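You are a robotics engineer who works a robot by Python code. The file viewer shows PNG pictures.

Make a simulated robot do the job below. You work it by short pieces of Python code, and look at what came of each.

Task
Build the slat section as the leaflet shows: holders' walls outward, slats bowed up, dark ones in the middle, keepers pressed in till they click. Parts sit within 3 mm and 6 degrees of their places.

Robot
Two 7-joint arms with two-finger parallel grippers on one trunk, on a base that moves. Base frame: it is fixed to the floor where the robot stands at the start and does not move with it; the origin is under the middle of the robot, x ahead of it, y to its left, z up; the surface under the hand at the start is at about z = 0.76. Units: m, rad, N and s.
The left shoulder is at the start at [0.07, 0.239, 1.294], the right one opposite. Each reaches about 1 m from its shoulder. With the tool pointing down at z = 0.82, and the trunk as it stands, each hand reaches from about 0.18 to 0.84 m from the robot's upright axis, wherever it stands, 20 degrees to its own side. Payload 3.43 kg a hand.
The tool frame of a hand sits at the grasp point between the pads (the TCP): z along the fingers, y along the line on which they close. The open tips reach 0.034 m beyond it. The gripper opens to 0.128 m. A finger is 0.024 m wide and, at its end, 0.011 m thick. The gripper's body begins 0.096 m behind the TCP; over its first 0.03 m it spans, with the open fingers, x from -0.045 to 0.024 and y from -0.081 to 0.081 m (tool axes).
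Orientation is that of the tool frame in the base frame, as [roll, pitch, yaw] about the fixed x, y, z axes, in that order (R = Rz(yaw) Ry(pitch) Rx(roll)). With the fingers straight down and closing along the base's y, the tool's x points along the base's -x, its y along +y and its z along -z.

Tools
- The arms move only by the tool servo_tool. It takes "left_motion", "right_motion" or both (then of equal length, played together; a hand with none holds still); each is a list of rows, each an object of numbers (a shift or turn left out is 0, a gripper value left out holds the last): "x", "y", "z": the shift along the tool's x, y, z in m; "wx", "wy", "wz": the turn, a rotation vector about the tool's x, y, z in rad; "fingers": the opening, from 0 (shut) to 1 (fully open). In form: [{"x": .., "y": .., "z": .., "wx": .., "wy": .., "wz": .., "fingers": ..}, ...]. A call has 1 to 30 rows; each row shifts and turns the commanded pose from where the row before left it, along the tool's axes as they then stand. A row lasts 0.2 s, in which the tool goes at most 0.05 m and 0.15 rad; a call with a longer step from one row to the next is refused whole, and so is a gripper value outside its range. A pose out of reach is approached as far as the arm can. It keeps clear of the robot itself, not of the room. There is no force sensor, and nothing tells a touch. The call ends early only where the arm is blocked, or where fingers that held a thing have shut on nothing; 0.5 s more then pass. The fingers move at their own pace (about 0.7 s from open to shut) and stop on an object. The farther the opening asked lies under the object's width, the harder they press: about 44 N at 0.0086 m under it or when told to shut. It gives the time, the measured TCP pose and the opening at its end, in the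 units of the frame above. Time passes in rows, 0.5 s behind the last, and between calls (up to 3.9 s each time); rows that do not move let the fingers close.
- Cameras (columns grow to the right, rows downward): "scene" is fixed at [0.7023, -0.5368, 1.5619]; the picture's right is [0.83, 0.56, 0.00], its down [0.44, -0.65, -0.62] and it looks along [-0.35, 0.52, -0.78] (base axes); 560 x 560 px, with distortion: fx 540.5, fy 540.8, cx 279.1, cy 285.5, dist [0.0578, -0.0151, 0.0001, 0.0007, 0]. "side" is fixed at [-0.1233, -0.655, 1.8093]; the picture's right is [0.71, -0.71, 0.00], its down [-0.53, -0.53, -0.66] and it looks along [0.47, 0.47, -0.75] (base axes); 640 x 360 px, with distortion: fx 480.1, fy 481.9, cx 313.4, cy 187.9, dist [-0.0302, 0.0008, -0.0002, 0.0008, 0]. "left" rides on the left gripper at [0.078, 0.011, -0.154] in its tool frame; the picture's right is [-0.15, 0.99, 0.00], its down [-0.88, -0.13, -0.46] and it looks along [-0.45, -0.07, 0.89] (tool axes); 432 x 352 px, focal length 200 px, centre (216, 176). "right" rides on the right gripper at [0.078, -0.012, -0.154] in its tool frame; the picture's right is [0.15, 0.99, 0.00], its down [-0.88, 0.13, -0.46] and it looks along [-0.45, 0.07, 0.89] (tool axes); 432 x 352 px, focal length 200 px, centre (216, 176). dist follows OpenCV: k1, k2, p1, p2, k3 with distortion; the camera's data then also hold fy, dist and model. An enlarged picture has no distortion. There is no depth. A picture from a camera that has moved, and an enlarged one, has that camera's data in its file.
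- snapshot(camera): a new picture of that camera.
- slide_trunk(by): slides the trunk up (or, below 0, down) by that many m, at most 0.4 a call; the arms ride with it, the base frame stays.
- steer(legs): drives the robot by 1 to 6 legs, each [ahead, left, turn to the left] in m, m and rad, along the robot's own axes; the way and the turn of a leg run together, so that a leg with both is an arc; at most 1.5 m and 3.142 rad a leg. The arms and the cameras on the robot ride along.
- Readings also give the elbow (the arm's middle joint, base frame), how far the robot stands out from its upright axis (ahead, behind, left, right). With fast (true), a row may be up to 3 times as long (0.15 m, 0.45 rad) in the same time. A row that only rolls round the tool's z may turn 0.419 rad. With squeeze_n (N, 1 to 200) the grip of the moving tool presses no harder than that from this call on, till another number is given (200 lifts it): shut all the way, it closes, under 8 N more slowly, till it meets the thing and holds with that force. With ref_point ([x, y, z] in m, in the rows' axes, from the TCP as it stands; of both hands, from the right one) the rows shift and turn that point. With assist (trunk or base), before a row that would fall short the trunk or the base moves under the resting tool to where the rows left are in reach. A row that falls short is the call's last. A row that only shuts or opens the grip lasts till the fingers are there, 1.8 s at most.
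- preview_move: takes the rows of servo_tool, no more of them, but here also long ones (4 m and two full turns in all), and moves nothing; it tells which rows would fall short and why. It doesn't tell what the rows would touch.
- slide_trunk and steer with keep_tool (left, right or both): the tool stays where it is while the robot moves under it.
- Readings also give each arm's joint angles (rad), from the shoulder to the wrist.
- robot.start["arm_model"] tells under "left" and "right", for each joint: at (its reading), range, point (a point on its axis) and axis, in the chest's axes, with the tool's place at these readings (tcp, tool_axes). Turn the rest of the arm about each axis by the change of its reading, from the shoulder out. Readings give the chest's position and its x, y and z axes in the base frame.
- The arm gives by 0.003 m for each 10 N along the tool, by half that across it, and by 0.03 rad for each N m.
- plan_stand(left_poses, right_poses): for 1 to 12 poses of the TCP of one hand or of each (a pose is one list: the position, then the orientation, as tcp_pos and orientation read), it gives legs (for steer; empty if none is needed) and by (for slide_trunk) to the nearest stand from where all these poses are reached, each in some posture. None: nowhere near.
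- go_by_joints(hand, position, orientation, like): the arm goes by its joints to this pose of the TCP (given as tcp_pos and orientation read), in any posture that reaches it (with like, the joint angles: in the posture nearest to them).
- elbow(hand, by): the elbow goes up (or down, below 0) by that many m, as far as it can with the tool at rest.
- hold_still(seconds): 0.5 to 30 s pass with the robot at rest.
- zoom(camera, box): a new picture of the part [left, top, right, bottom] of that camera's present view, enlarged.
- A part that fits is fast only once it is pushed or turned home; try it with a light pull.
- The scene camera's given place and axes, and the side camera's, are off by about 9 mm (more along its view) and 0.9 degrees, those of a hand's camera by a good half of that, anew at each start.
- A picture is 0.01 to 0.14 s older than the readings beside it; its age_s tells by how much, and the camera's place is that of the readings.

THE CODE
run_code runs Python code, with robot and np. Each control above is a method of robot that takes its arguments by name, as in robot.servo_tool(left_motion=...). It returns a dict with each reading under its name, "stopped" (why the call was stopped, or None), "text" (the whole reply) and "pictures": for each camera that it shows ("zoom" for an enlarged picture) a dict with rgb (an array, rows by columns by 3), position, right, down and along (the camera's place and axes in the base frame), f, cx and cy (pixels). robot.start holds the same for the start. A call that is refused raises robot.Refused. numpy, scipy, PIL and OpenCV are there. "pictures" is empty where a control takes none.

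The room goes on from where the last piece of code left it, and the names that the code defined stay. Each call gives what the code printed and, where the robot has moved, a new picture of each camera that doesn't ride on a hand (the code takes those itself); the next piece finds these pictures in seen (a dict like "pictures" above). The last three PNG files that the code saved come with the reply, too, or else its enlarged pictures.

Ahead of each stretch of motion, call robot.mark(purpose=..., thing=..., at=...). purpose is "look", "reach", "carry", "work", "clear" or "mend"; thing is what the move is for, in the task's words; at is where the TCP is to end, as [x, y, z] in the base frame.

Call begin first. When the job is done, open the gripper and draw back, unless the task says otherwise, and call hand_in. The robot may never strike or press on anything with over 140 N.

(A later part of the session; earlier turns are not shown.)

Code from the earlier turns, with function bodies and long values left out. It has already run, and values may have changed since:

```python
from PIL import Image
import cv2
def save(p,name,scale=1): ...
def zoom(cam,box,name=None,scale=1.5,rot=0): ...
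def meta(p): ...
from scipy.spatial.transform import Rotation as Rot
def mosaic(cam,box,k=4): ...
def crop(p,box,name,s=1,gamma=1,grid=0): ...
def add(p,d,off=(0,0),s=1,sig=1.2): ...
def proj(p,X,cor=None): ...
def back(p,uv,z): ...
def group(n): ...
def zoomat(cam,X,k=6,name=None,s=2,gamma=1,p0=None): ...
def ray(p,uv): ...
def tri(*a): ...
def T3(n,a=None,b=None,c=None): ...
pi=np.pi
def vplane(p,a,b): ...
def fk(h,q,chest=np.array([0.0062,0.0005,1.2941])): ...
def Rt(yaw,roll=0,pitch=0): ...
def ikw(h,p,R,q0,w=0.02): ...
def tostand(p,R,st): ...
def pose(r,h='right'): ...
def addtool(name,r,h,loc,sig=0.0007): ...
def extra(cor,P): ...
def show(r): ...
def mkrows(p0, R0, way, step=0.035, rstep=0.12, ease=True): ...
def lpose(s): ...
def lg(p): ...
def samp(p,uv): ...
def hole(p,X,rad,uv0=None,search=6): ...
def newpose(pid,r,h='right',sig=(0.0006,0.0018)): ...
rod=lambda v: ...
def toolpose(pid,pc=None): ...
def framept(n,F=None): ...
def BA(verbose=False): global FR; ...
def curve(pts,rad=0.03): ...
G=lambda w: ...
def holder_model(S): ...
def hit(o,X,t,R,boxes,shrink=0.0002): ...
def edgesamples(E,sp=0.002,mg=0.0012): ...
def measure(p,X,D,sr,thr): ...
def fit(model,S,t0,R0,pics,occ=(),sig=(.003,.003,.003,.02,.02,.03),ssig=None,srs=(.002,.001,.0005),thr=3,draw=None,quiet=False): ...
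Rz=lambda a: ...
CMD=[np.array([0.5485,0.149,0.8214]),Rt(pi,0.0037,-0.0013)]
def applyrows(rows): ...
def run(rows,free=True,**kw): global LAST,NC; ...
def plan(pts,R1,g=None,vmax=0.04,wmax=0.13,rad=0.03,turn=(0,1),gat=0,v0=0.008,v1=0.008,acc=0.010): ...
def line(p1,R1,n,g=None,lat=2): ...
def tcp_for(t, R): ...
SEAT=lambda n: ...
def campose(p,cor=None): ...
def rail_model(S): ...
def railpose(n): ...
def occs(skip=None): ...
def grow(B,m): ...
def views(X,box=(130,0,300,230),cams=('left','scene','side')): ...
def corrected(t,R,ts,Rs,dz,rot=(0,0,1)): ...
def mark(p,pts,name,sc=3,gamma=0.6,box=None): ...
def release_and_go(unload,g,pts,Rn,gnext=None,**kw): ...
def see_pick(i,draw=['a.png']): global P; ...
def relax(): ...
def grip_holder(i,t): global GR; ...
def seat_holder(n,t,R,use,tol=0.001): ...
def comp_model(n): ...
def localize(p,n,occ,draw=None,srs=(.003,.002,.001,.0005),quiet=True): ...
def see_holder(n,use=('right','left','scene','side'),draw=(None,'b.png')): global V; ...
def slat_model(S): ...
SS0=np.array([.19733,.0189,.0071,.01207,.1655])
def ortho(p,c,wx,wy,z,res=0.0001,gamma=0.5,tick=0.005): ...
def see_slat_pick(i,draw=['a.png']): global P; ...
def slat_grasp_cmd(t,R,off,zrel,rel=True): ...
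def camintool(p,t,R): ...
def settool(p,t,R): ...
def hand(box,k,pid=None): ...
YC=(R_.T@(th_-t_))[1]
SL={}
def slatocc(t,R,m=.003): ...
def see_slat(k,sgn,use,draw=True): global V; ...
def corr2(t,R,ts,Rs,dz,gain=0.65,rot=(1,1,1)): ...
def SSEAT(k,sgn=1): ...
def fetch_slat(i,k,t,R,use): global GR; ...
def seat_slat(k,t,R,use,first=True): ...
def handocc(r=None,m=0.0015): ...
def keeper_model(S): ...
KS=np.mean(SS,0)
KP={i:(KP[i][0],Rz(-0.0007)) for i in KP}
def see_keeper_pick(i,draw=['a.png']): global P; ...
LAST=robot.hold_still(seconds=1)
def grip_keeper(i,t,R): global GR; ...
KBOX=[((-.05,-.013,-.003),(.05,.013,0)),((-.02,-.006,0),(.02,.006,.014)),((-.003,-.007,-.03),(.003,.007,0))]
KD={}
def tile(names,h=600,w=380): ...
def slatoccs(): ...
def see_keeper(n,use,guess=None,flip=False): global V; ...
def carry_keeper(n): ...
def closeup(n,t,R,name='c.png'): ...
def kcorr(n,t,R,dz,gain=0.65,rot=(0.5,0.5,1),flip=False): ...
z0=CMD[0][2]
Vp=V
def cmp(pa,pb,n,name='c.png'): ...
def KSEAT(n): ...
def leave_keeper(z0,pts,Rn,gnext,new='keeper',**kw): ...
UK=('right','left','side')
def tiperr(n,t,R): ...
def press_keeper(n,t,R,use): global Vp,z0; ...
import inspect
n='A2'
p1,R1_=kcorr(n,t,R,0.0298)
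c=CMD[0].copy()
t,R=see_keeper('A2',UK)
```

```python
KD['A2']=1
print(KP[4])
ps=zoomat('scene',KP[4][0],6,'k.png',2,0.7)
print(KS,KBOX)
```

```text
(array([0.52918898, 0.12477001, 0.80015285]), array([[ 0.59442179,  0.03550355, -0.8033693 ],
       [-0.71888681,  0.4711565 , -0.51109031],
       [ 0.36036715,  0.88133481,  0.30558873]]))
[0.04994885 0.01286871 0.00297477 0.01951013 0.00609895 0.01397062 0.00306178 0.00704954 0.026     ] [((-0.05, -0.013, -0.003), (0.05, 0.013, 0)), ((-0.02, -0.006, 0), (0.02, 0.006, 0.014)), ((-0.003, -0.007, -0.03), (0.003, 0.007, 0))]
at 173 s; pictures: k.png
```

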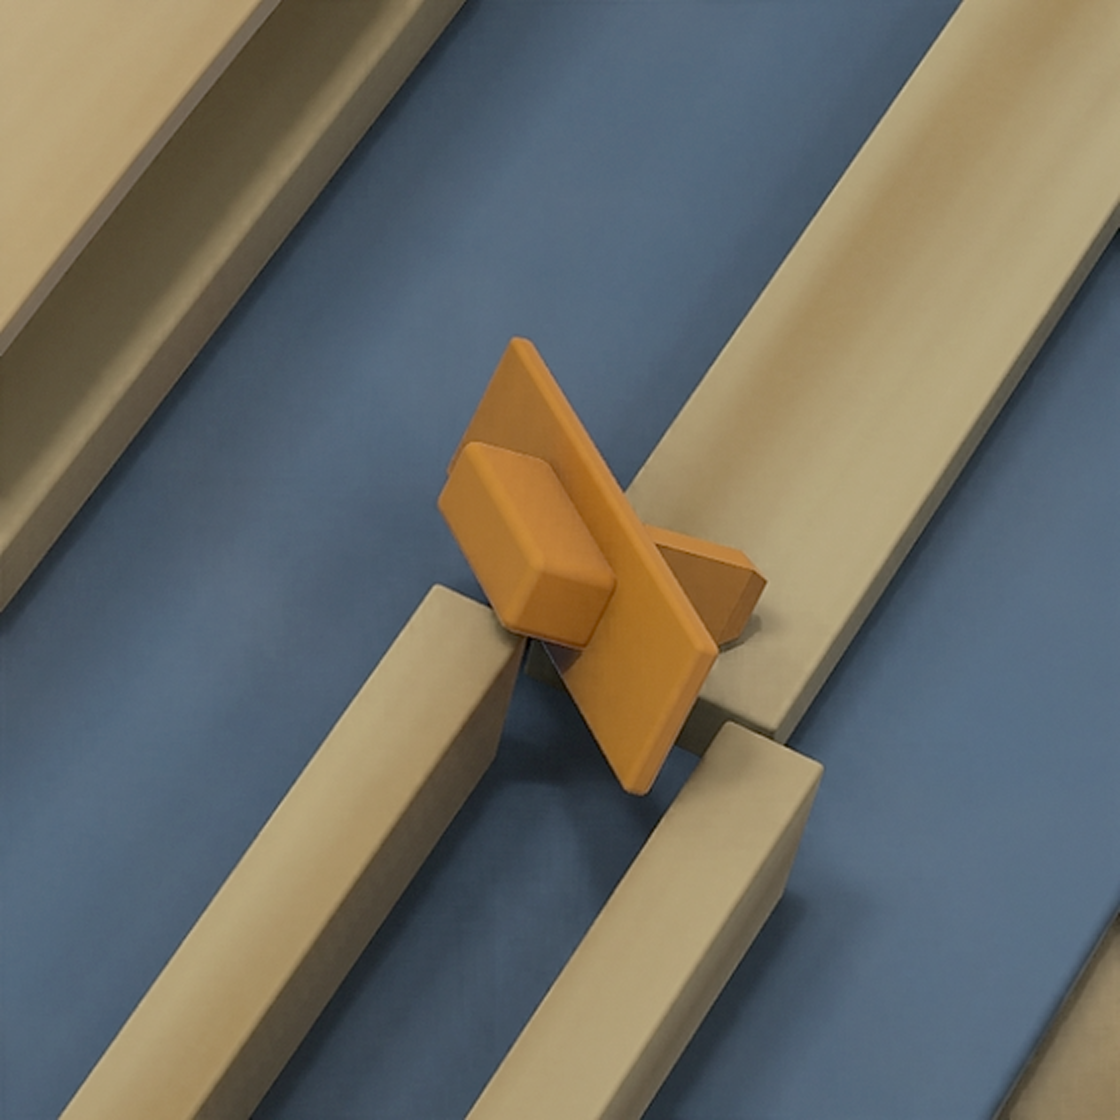

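```python
t4,R4,_=fit(keeper_model,KS,*KP[4],[ps],[],sig=(.001,.001,.0005,.02,.02,.02),srs=(.002,.001,.0005),draw=['a.png'])
print(np.round((t4-KP[4][0])*1000,2),np.round(Rot.from_matrix(R4@KP[4][1].T).as_rotvec()*1000,1))
am=robot.start['arm_model']['right']; 
print({k:(v if k!='joints' else [j['range'] for j in v]) for k,v in am.items()} if isinstance(am,dict) else am)
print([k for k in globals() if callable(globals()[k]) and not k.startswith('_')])
print({k:np.round(SSEAT(k)[0],4) for k in SL} if isinstance(SL,dict) else SL, SS0)
```

```text
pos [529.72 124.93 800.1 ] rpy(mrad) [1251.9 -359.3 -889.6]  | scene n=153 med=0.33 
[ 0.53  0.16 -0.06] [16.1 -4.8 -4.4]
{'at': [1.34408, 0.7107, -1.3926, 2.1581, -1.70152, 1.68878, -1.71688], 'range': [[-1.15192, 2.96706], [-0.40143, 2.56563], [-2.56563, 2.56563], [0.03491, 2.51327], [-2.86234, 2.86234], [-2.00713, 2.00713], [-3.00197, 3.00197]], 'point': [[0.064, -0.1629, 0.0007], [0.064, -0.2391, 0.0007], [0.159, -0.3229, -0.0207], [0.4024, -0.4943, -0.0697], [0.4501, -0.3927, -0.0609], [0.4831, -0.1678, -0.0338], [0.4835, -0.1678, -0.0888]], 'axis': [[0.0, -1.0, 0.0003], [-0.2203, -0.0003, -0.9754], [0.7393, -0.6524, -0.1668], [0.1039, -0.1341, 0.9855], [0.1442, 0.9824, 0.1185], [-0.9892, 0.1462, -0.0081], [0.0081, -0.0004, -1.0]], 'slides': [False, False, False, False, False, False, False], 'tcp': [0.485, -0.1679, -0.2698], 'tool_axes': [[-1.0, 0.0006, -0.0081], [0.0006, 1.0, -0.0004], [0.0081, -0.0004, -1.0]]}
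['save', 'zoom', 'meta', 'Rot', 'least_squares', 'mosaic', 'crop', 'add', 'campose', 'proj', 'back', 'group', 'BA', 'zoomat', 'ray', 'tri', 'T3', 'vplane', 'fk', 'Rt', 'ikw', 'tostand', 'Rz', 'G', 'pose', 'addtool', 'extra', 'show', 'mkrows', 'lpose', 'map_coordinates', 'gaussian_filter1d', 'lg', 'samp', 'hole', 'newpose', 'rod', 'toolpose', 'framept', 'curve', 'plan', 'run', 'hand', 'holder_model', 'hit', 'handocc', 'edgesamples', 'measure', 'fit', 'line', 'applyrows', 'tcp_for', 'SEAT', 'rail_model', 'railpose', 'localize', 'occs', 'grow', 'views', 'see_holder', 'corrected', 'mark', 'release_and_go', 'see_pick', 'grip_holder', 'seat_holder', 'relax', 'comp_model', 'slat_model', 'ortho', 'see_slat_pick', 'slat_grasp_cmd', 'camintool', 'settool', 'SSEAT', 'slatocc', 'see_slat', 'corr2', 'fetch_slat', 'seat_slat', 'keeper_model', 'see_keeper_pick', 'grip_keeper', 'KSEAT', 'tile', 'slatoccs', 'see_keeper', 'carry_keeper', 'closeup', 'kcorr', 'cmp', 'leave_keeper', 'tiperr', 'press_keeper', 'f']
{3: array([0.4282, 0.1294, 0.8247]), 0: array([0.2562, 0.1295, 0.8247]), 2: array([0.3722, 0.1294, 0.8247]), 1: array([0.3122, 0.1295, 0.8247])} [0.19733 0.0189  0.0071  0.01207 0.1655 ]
at 173 s; pictures: a.png
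```

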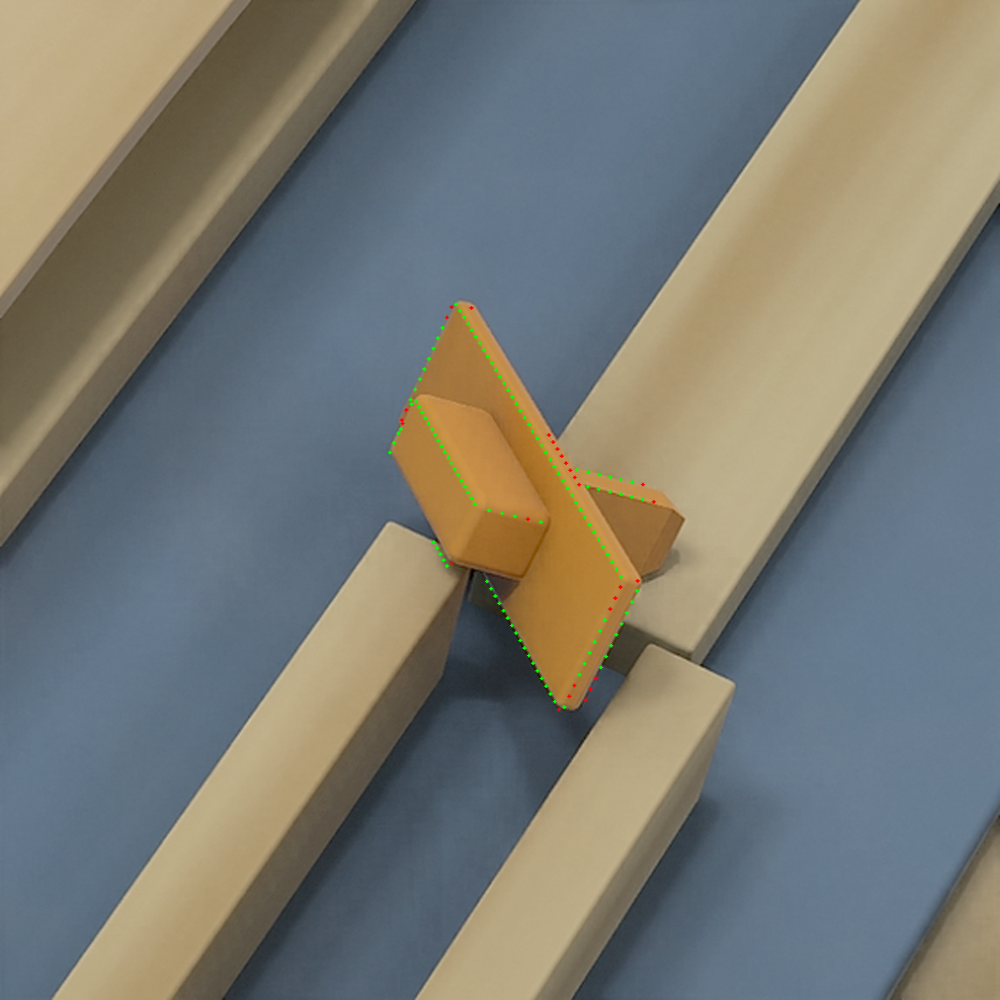

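```python
def grasp4(t,R,th,yc,zc):
    xk,yk,zk=R.T; a=np.cos(th)*zk+np.sin(th)*yk; z=-a; y=-xk; x=np.cross(y,z); RR=np.c_[x,y,z]
    corner=t+yc*yk+zc*zk      # finger corner (tool x=-0.012,z=0.034)
    return corner-RR@[-0.012,YC,0.034],RR
def boxpts(lo,hi,st=0.002):
    g=[np.linspace(a,b,max(2,int((b-a)/st)+1)) for a,b in zip(lo,hi)]; X=np.stack(np.meshgrid(*g,indexing='ij'),-1)
    m=np.ones(X.shape[:3],bool); m[1:-1,1:-1,1:-1]=False; return X[m]
def handpts(w):
    P=[]
    for s in(-1,1):
        for th,z0_,z1,hw in((.0125,-.002,.034,.012),(.02,-.1,.002,.014)):
            ys=sorted([YC+s*w/2,YC+s*(w/2+th)]); P.append(boxpts((-hw,ys[0],z0_),(hw,ys[1],z1)))
    P.append(boxpts((-.045,-.081,-.126),(.026,.081,-.096),.005)); P.append(boxpts((-.11,-.06,-.22),(.11,.06,-.125),.01))
    return np.vstack(P)
def bdist(X,lo,hi):
    d=np.maximum(np.array(lo)-X,X-np.array(hi)); return np.where((d<0).all(1),d.max(1),np.linalg.norm(np.maximum(d,0),axis=1)).min()
OB={'beam1':((.517,-.085,.76),(.533,.112,.8018)),'beam2':((.562,-.085,.76),(.578,.112,.8018)),'batten':((.528,.125,.76),(.568,.4,.7838)),'mat':((0,-.5,.7),(.7,.5,.7675)),
    'slats':((.237,-.07,.8),(.448,.33,.838)),'frame':((.22,-.075,.76),(.464,.335,.81))}
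def clear4(p,RR,w,t,R):
    X=handpts(w)@RR.T+p; o={k:round(bdist(X,*b)*1000,1) for k,b in OB.items()}; Xk=(X-t)@R
    o['plate']=round(bdist(Xk,*KBOX[0])*1000,1); o['handle']=round(bdist(Xk,(-.0195,-.006,0),(.0195,.006,.014))*1000,1); return o
def area(p,RR,t,R):
    g=np.array([[0,y,z] for y in np.arange(-.00575,.006,.0005) for z in np.arange(.00025,.014,.0005)]); X=(g@R.T+t-p)@RR; m=(abs(X[:,0])<.012)&(X[:,2]<.034)
    return m.sum()*.25,np.round(g[m].mean(0)[1:]*1000,1)
t4,R4=KP[4]
for th,yc in((45,.004),(50,.003),(55,.0015),(60,0),(65,-.002)):
    p,RR=grasp4(t4,R4,np.radians(th),yc,.002); print(th,yc,np.round(p,4),area(p,RR,t4,R4),clear4(p,RR,.039,t4,R4),clear4(p,RR,.05,t4,R4)['slats'])
    ts,Rs=KSEAT('A5'); pe,Re=grasp4(ts,Rs@Rz(pi),np.radians(th),yc,.002)
    c=CMD[0]
    way=[([c[0],c[1],.91],CMD[1],None,1),(p-RR[:,2]*.06,RR,None,.1),(p,RR,None,1),(p+[0,0,.09],RR,None,1),(pe+[0,0,.06],Re,None,.03),(pe-[0,0,.01],Re,None,1)]
    rows=mkrows(*CMD,way,rstep=1); print(len(rows),np.round(pe,4),robot.preview_move(right_motion=rows)['text'])
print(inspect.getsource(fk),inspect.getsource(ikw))
```

```text
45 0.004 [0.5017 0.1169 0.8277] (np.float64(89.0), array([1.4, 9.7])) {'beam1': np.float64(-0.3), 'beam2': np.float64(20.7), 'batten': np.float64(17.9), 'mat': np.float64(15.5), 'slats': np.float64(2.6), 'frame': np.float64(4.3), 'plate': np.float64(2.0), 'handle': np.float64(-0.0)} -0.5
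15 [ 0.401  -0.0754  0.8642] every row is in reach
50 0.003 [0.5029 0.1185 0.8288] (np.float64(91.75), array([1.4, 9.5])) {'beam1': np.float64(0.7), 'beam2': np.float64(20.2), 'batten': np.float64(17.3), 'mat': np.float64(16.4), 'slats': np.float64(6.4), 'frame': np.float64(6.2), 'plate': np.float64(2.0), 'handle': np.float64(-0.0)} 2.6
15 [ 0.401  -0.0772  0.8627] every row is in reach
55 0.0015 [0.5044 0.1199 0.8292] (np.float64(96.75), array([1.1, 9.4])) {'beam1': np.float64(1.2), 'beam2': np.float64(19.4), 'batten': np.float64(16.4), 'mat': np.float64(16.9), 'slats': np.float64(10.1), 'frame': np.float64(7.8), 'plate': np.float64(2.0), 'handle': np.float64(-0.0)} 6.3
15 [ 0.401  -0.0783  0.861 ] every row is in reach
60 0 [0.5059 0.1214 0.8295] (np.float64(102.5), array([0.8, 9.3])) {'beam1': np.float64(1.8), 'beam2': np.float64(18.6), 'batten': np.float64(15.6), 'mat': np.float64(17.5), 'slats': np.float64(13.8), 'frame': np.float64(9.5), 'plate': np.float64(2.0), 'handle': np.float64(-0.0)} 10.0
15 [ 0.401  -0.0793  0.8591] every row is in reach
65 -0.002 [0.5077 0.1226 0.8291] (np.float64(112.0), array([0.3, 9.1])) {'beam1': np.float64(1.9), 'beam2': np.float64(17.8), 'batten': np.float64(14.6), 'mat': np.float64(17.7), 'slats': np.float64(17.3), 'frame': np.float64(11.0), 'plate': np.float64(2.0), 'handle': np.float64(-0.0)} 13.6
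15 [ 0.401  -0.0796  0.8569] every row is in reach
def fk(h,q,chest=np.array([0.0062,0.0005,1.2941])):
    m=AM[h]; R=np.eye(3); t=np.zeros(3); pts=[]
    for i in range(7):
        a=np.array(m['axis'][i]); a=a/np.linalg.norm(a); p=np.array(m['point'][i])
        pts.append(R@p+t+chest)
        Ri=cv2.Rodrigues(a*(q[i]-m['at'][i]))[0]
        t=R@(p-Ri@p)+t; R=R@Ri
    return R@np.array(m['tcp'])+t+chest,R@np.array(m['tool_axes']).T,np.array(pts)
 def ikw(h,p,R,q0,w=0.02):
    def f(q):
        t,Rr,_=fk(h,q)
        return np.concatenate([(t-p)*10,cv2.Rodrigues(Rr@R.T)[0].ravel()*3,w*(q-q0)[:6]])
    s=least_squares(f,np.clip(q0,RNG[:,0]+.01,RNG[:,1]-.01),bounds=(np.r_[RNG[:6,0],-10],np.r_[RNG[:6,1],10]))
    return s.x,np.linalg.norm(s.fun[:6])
at 173 s; pictures: scene, side
```

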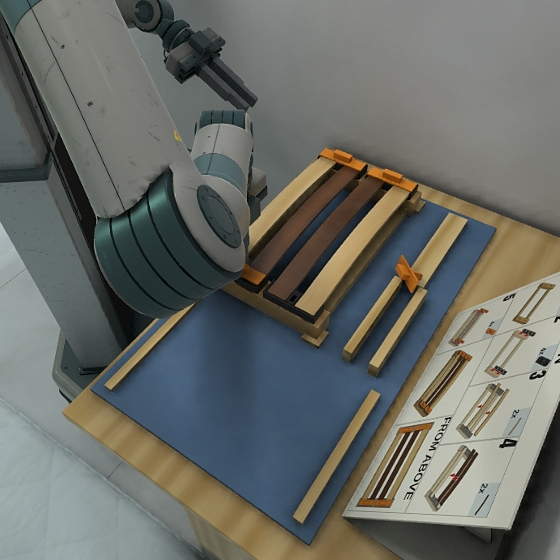

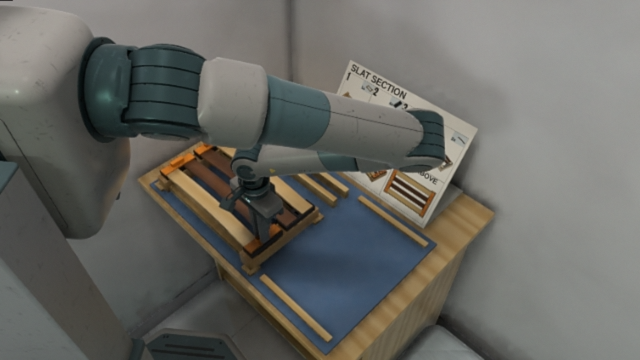

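```python
TH=np.radians(60)
pg,Rg=grasp4(t4,R4,TH,0.0,.002); a4=-Rg[:,2]
OB['kA2']=((.233,-.07,.8),(.335,-.042,.845))
def pathposes(rows,p,R):
    out=[]
    for r in rows:
        p=p+R@[r.get('x',0),r.get('y',0),r.get('z',0)]; R=R@rod(np.array([r.get('wx',0),r.get('wy',0),r.get('wz',0)],float)); out.append((p,R))
    return out
sv=[CMD[0].copy(),CMD[1].copy()]; c=CMD[0].copy()
pts4=[[c[0],c[1],0.915],pg+0.105*a4,pg+0.04*a4]; kw4=dict(rad=0.025,turn=(0.12,0.8),gat=0.15,v0=0.005,v1=0.004,acc=0.008)
CMD[0]=np.array([c[0],c[1],z0-0.001]); rows=plan(pts4,Rg,G(0.049),**kw4); PP=pathposes(rows,*CMD); CMD[:]=sv
for r,(p,RR) in zip(rows,PP):
    o=clear4(p,RR,.049 if 'fingers' in r else .024,t4,R4); k=min(o,key=o.get); print(np.round(p,3),k,o[k])
```

```text
[ 0.283 -0.056  0.874] kA2 -2.7
[ 0.283 -0.056  0.891] kA2 12.3
[ 0.291 -0.048  0.913] kA2 33.5
[ 0.313 -0.025  0.917] kA2 38.1
[0.338 0.001 0.918] kA2 41.5
[0.36  0.024 0.919] slats 41.7
[0.381 0.046 0.921] slats 41.0
[0.403 0.069 0.922] slats 40.4
[0.428 0.096 0.923] slats 40.2
[0.454 0.123 0.925] slats 40.3
[0.474 0.134 0.908] slats 24.8
[0.483 0.131 0.887] slats 16.9
[0.488 0.129 0.873] slats 15.6
[0.491 0.127 0.866] slats 11.3
at 173 s; pictures: none, as the robot has not moved
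```

```python
leave_keeper(z0,pts4,Rg,G(0.049),new='fallen keeper',purpose='mend',**kw4)
def see4(t,R,use=('right','scene','side'),sig=(.002,.002,.001,.02,.02,.02)):
    global V4
    V4={c:(hand([120,60,320,250],5) if c=='right' else zoomat(c,t,6)) for c in use}
    oc=[handocc(m=.002),(np.zeros(3),np.eye(3),np.array([OB['beam1'],OB['beam2']]))]
    out={}
    for i,c in enumerate(use):
        out[c]=fit(keeper_model,KS,t,R,[V4[c]],oc,sig=sig,srs=(.003,.002,.001,.0005),draw=['abc'[i]+'.png'])[:2]
    return out
o4=see4(t4,R4)
```

```text
stopped None | t 174.2 | R [0.2823, -0.0546, 0.8662] [3.137, 0.003, 3.138] 0.0237 
 q [0.682, 1.049, -1.73, 2.335, -2.58, 1.283, -0.963] el [0.446, -0.3279, 1.2253] chest [-0.1013, -0.0064, 1.414]
 meas-cmd [-1.2  1.4  1.3] [-1.   0.6  4.3]
14 rows
stopped None | t 177.4 | R [0.4925, 0.1286, 0.8682] [-2.768, 0.177, -2.379] 0.0484 
 q [1.082, 0.644, -1.817, 1.765, -2.389, 1.457, -1.819] el [0.497, -0.1247, 1.2364] chest [-0.1, -0.0046, 1.4132]
 meas-cmd [1.4 1.1 2. ] [0.9 0.8 2.8]
pos [528.95 125.46 801.97] rpy(mrad) [1268.7 -365.4 -894.4]  | right n=94 med=0.27 
pos [529.6  126.08 799.79] rpy(mrad) [1212.3 -358.2 -892.6]  | scene n=107 med=0.29 
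pos [529.45 126.03 799.89] rpy(mrad) [1209.6 -364.  -891.7]  | side n=140 med=0.40
at 177 s; pictures: scene, side, a.png, b.png, c.png
```

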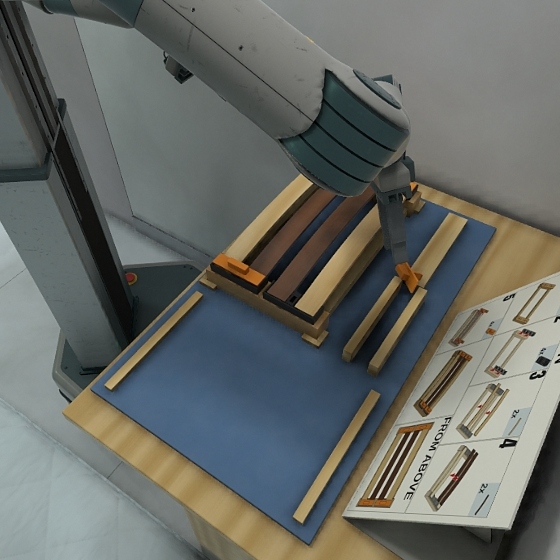

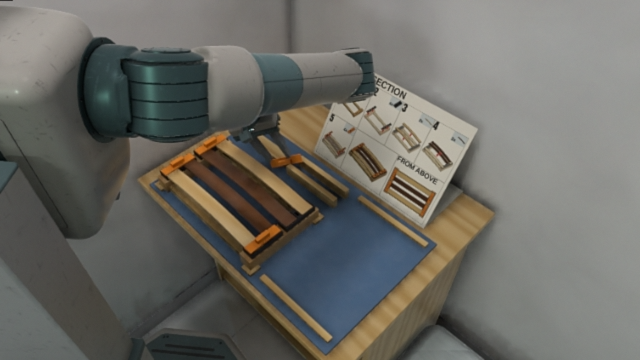

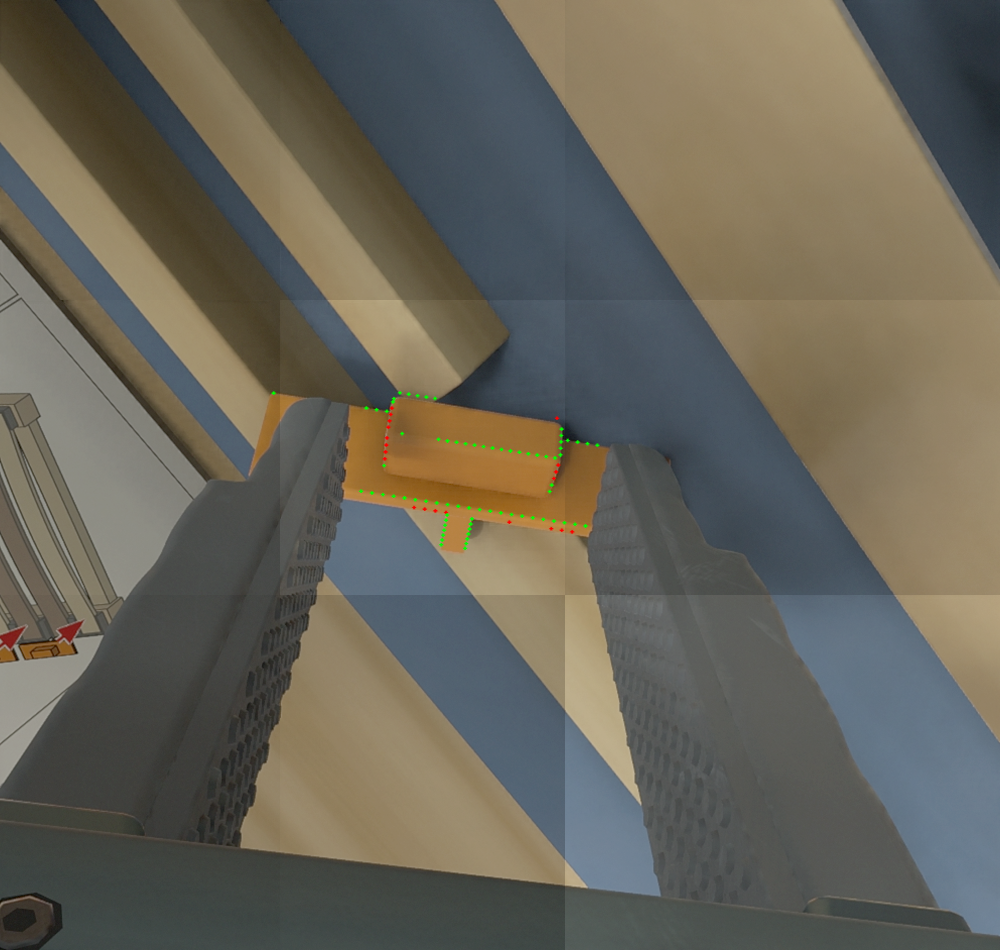

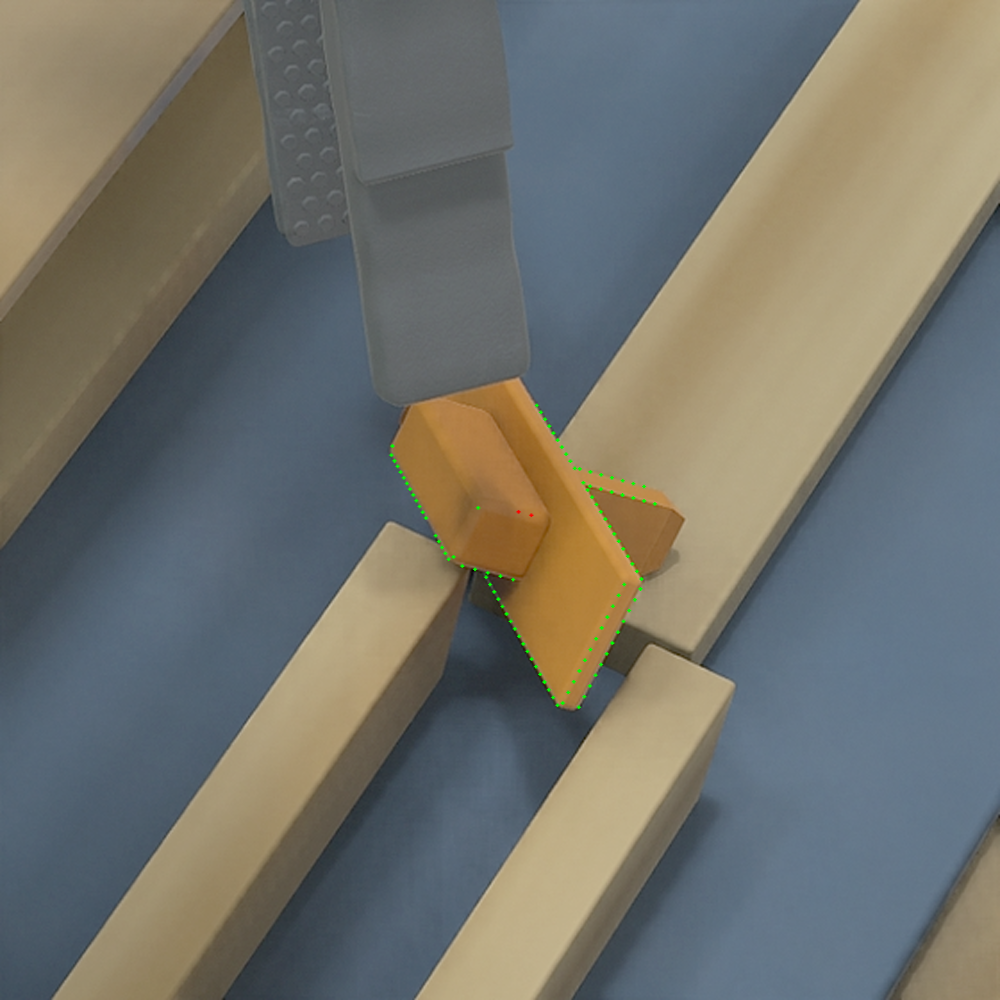

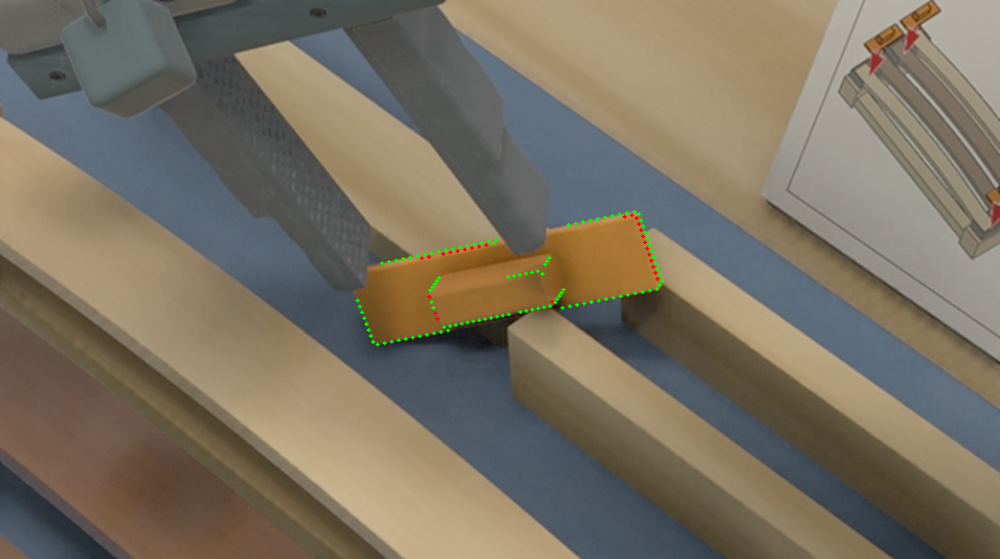

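```python
oc=[handocc(m=.002),(np.zeros(3),np.eye(3),np.array([OB['beam1'],OB['beam2']]))]
t4,R4,_=fit(keeper_model,KS,*o4['side'],[V4['scene'],V4['side']],oc,sig=(.003,.003,.003,.05,.05,.05),srs=(.001,.0005))
t4r,R4r,_=fit(keeper_model,KS,t4,R4,[V4['right']],oc,sig=(.001,.001,.001,.002,.002,.002),srs=(.002,.001,.0005),draw=['c.png'])
def finger_model(S):
    w=LAST['right_grip_width']/2+S[0]; th=.0125+S[1]; hw=.012+S[2]; B=[]; E=[]
    for s in(-1,1):
        ys=sorted([YC+s*w,YC+s*(w+th)]); B.append(((-hw,ys[0],-.1),(hw,ys[1],.034)))
        for y in ys:
            E+=[((-hw,y,.018),(-hw,y,.030)),((hw,y,.018),(hw,y,.030)),((-.007,y,.034),(.007,y,.034))]
        E+=[((x,ys[0]+.003,.034),(x,ys[1]-.003,.034)) for x in(-hw,hw)]
    return np.array(B),np.array(E)
def wire(p,items,name,sc=2,gam=0.7):
    im=cv2.resize((255*(p['rgb']/255.)**gam).astype(np.uint8),None,fx=sc,fy=sc,interpolation=cv2.INTER_CUBIC)
    for t,R,E,col in items:
        for e in E:
            u=np.round((proj(p,e@R.T+t)*sc-0.5)*16).astype(int); cv2.line(im,tuple(u[0]),tuple(u[1]),col,1,cv2.LINE_AA,4)
    Image.fromarray(im).save(name)
tt,RR=pose(LAST)
for c,nm in(('scene','a.png'),('side','b.png')): wire(V4[c],[(tt,RR,finger_model(np.zeros(3))[1],(255,0,0))],nm)
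```

```text
pos [529.54 126.04 799.84] rpy(mrad) [1207.2 -359.7 -890.3]  | scene n=109 med=0.39 | side n=139 med=0.42 
pos [530.69 126.09 800.02] rpy(mrad) [1207.3 -359.5 -890.8]  | right n=70 med=0.26
at 177 s; pictures: c.png, a.png, b.png
```

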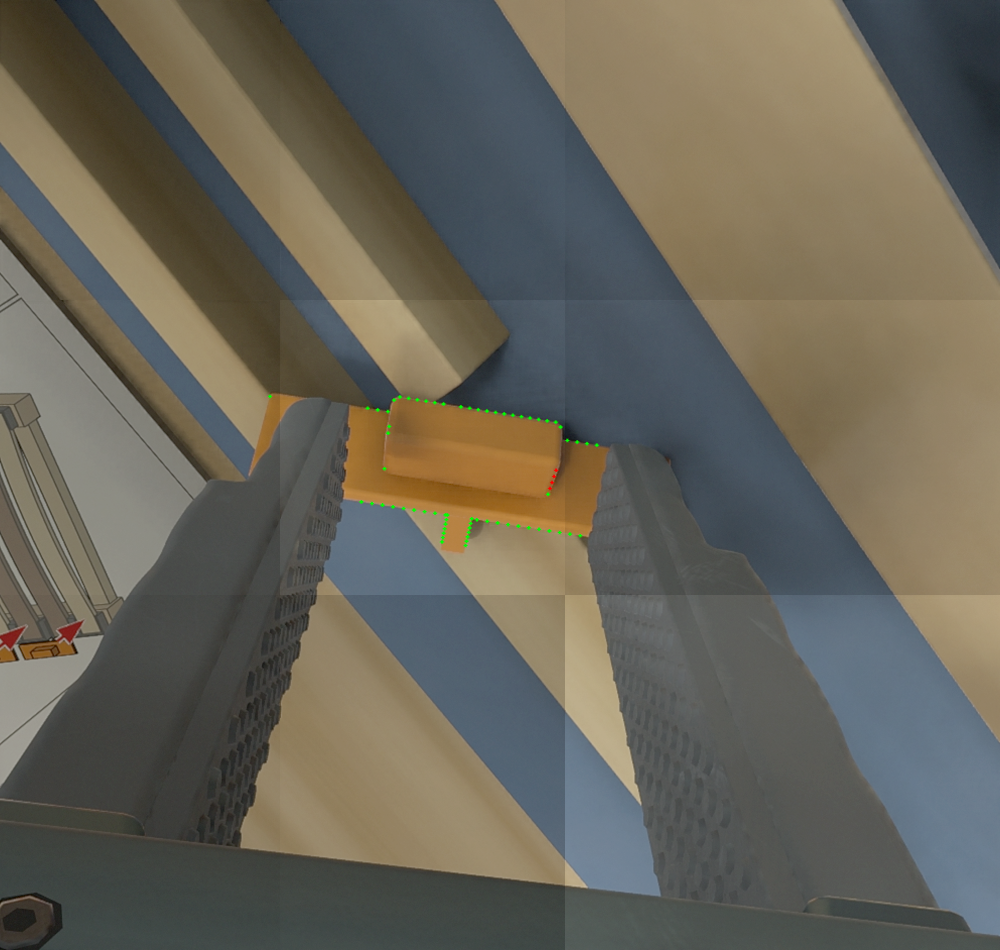

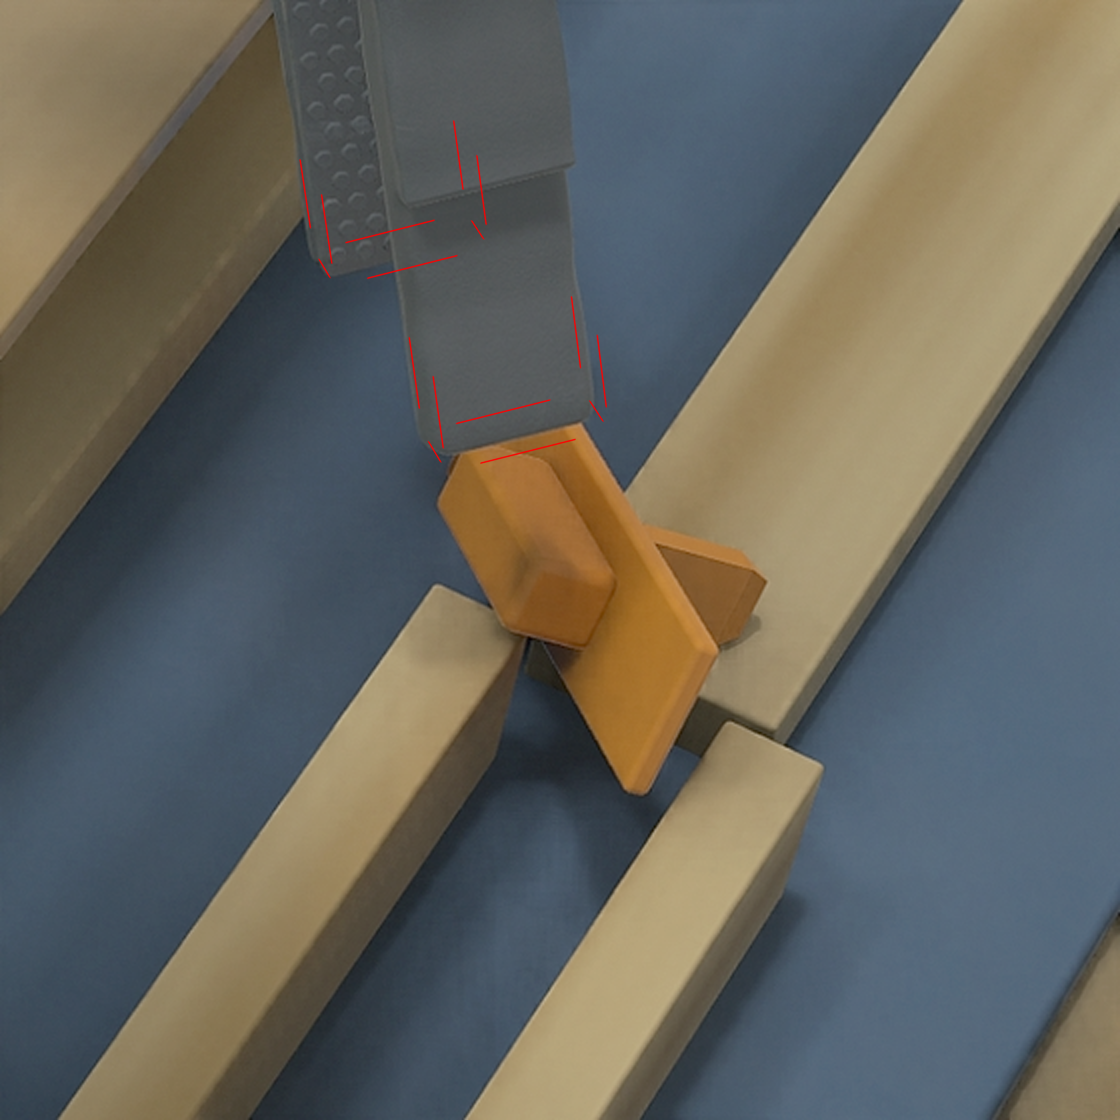

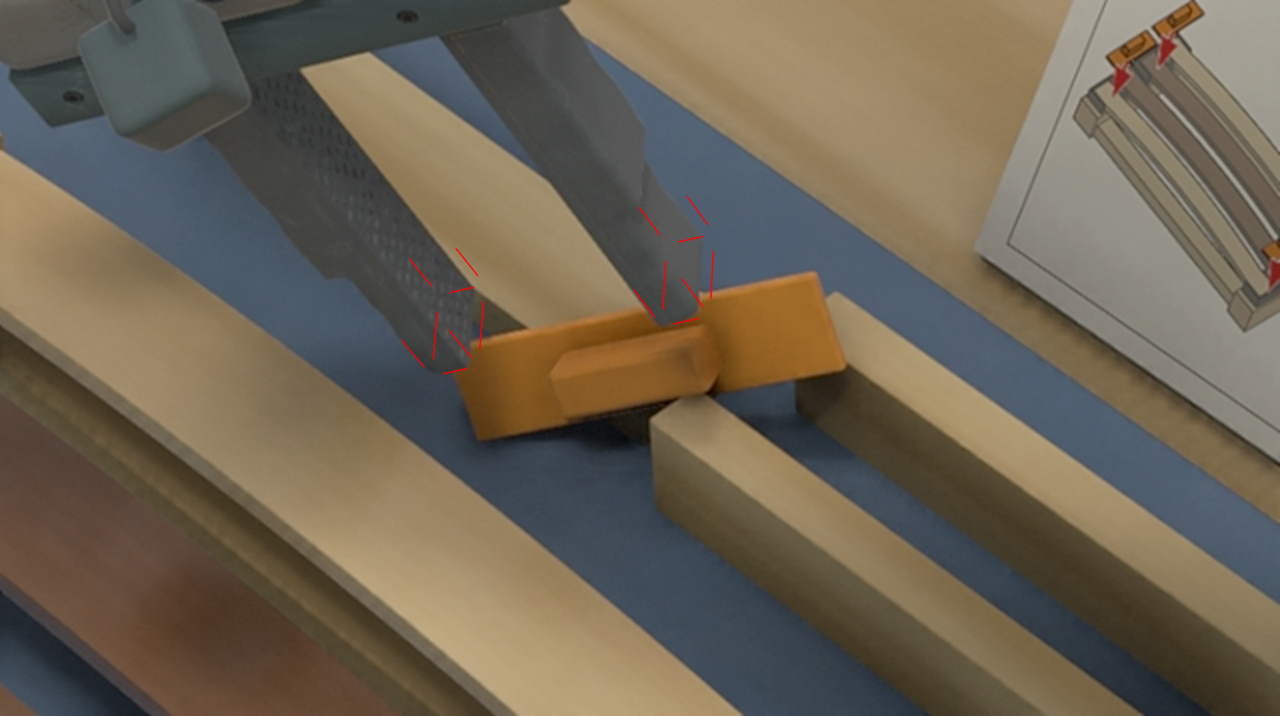

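```python
pg,Rg=grasp4(0.7*t4r+0.3*t4,R4,TH,0.0,.0018); a4=-Rg[:,2]
print(pg,clear4(pg-0.7*(t4r-t4),Rg,.039,t4,R4))
robot.mark(purpose='mend',thing='fallen keeper',at=pg.tolist())
off=0.5*(pose(LAST)[0]-CMD[0])
run(line(pg+0.007*a4-off,Rg,4,lat=2),free=False)
def see4b(t,R):
    global V4
    V4={c:(hand([120,60,320,250],5) if c=='right' else zoomat(c,t,6)) for c in('right','scene','side')}
    oc=[handocc(m=.002),(np.zeros(3),np.eye(3),np.array([OB['beam1'],OB['beam2']]))]
    t,R,_=fit(keeper_model,KS,t,R,[V4['scene'],V4['side']],oc,sig=(.002,.002,.002,.02,.02,.02),srs=(.002,.001,.0005),draw=['a.png','b.png'])
    tr,Rr,_=fit(keeper_model,KS,t+[.0007,0,0],R,[V4['right']],oc,sig=(.001,.001,.001,.002,.002,.002),srs=(.002,.001,.0005),draw=['c.png'])
    tt,RR=pose(LAST); cn=tt+RR@[-.012,YC,.034]
    print('corner in keeper',np.round(R.T@(cn-t)*1000,2),np.round(Rr.T@(cn-tr)*1000,2),'axis',np.round(R.T@RR[:,1],3),'lean',np.degrees(np.arccos(-RR[:,2]@R[:,2])))
    return t,R,tr,Rr
t4,R4,t4r,R4r=see4b(t4,R4)
```

```text
[0.50800424 0.12355637 0.82992022] {'beam1': np.float64(1.9), 'beam2': np.float64(18.0), 'batten': np.float64(15.0), 'mat': np.float64(18.1), 'slats': np.float64(16.2), 'frame': np.float64(10.9), 'kA2': np.float64(147.5), 'plate': np.float64(1.8), 'handle': np.float64(-0.0)}
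stopped None | t 178.7 | R [0.505, 0.1239, 0.8355] [-2.778, 0.154, -2.406] 0.0484 
 q [1.049, 0.63, -1.817, 1.656, -2.377, 1.384, -1.855] el [0.4898, -0.1227, 1.2273] chest [-0.0999, -0.0045, 1.4131]
 meas-cmd [-0.  -0.4 -0. ] [ 3.2 -3.  -1.6]
pos [529.48 125.45 800.38] rpy(mrad) [1208.1 -356.8 -885.2]  | scene n=77 med=0.24 | side n=83 med=0.31 
pos [530.24 124.96 799.4 ] rpy(mrad) [1207.9 -355.7 -885.1]  | right n=90 med=0.47 
corner in keeper [-0.14  4.94  4.68] [-0.61  5.98  5.37] axis [-1.     0.001 -0.008] lean 59.95364314780659
at 179 s; pictures: scene, side, a.png, b.png, c.png
```

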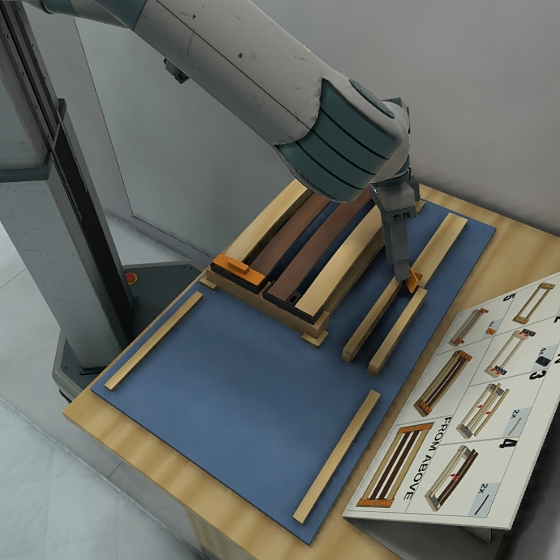

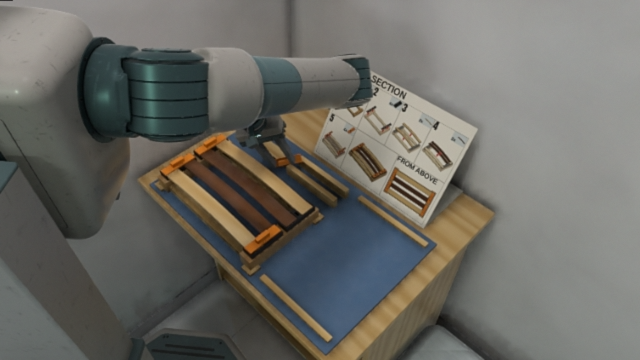

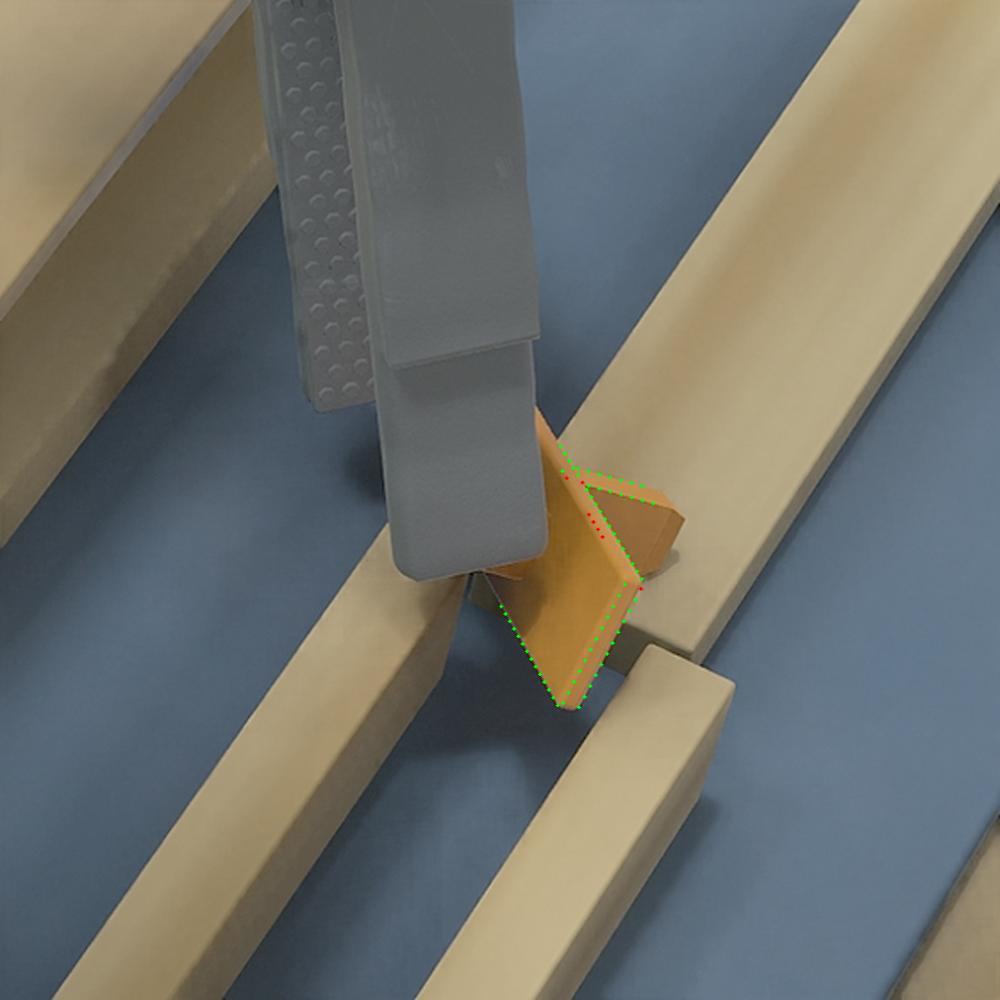

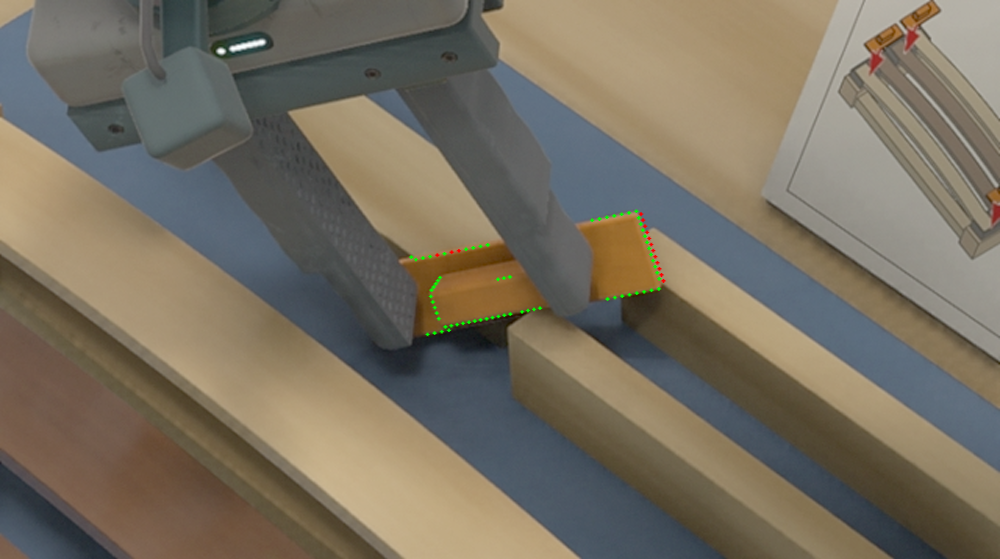

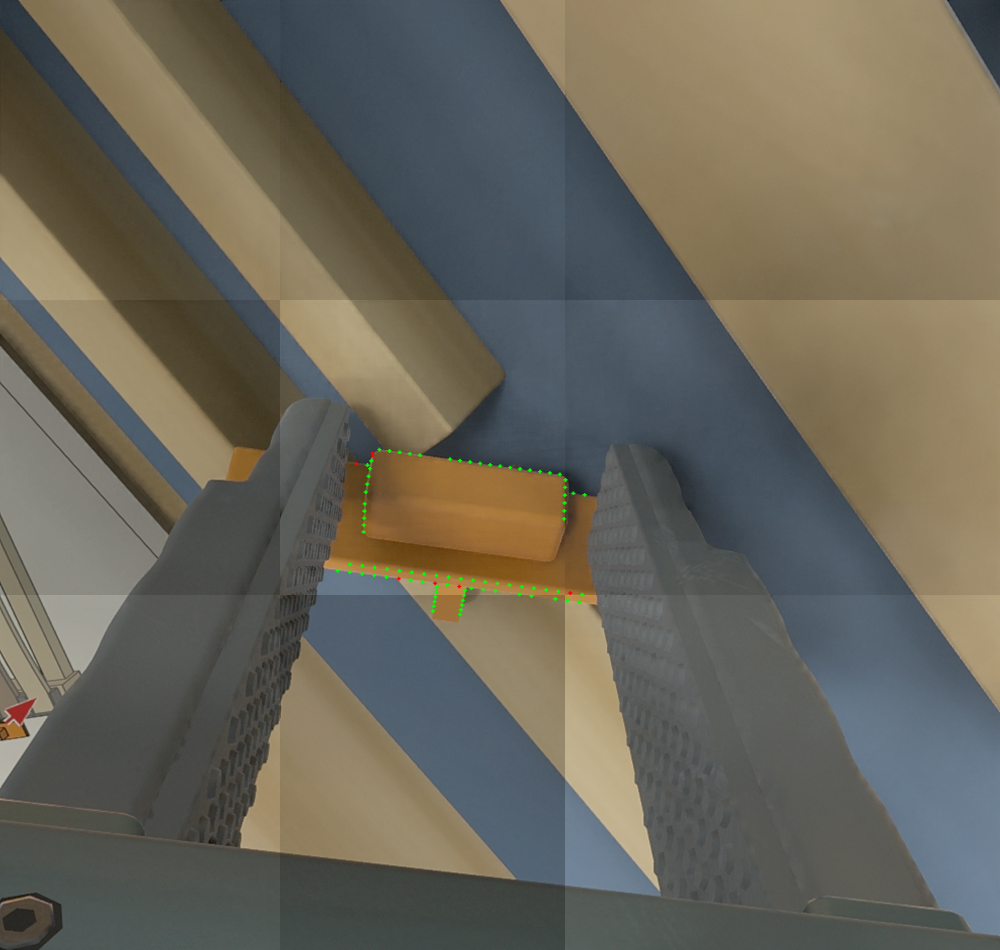

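```python
run(line(CMD[0]+R4@np.array([.0003,-.0057,-.0035]),CMD[1],2),free=False)
t4,R4,t4r,R4r=see4b(t4,R4)
```

```text
stopped None | t 179.5 | R [0.5081, 0.123, 0.8301] [-2.778, 0.154, -2.404] 0.0484 
 q [1.042, 0.627, -1.819, 1.637, -2.381, 1.37, -1.862] el [0.4902, -0.1253, 1.2189] chest [-0.0999, -0.0046, 1.4131]
 meas-cmd [ 0.5 -0.1  0.6] [ 3.2 -3.   0.4]
pos [529.35 125.7  800.16] rpy(mrad) [1204.2 -355.7 -883.5]  | scene n=63 med=0.29 | side n=86 med=0.49 
pos [530.48 125.12 799.63] rpy(mrad) [1204.  -354.5 -883.7]  | right n=94 med=0.44 
corner in keeper [0.77 0.09 0.92] [-0.14  0.75  1.71] axis [-1.    -0.001 -0.008] lean 59.723549966198924
at 179 s; pictures: scene, side, a.png, b.png, c.png
```

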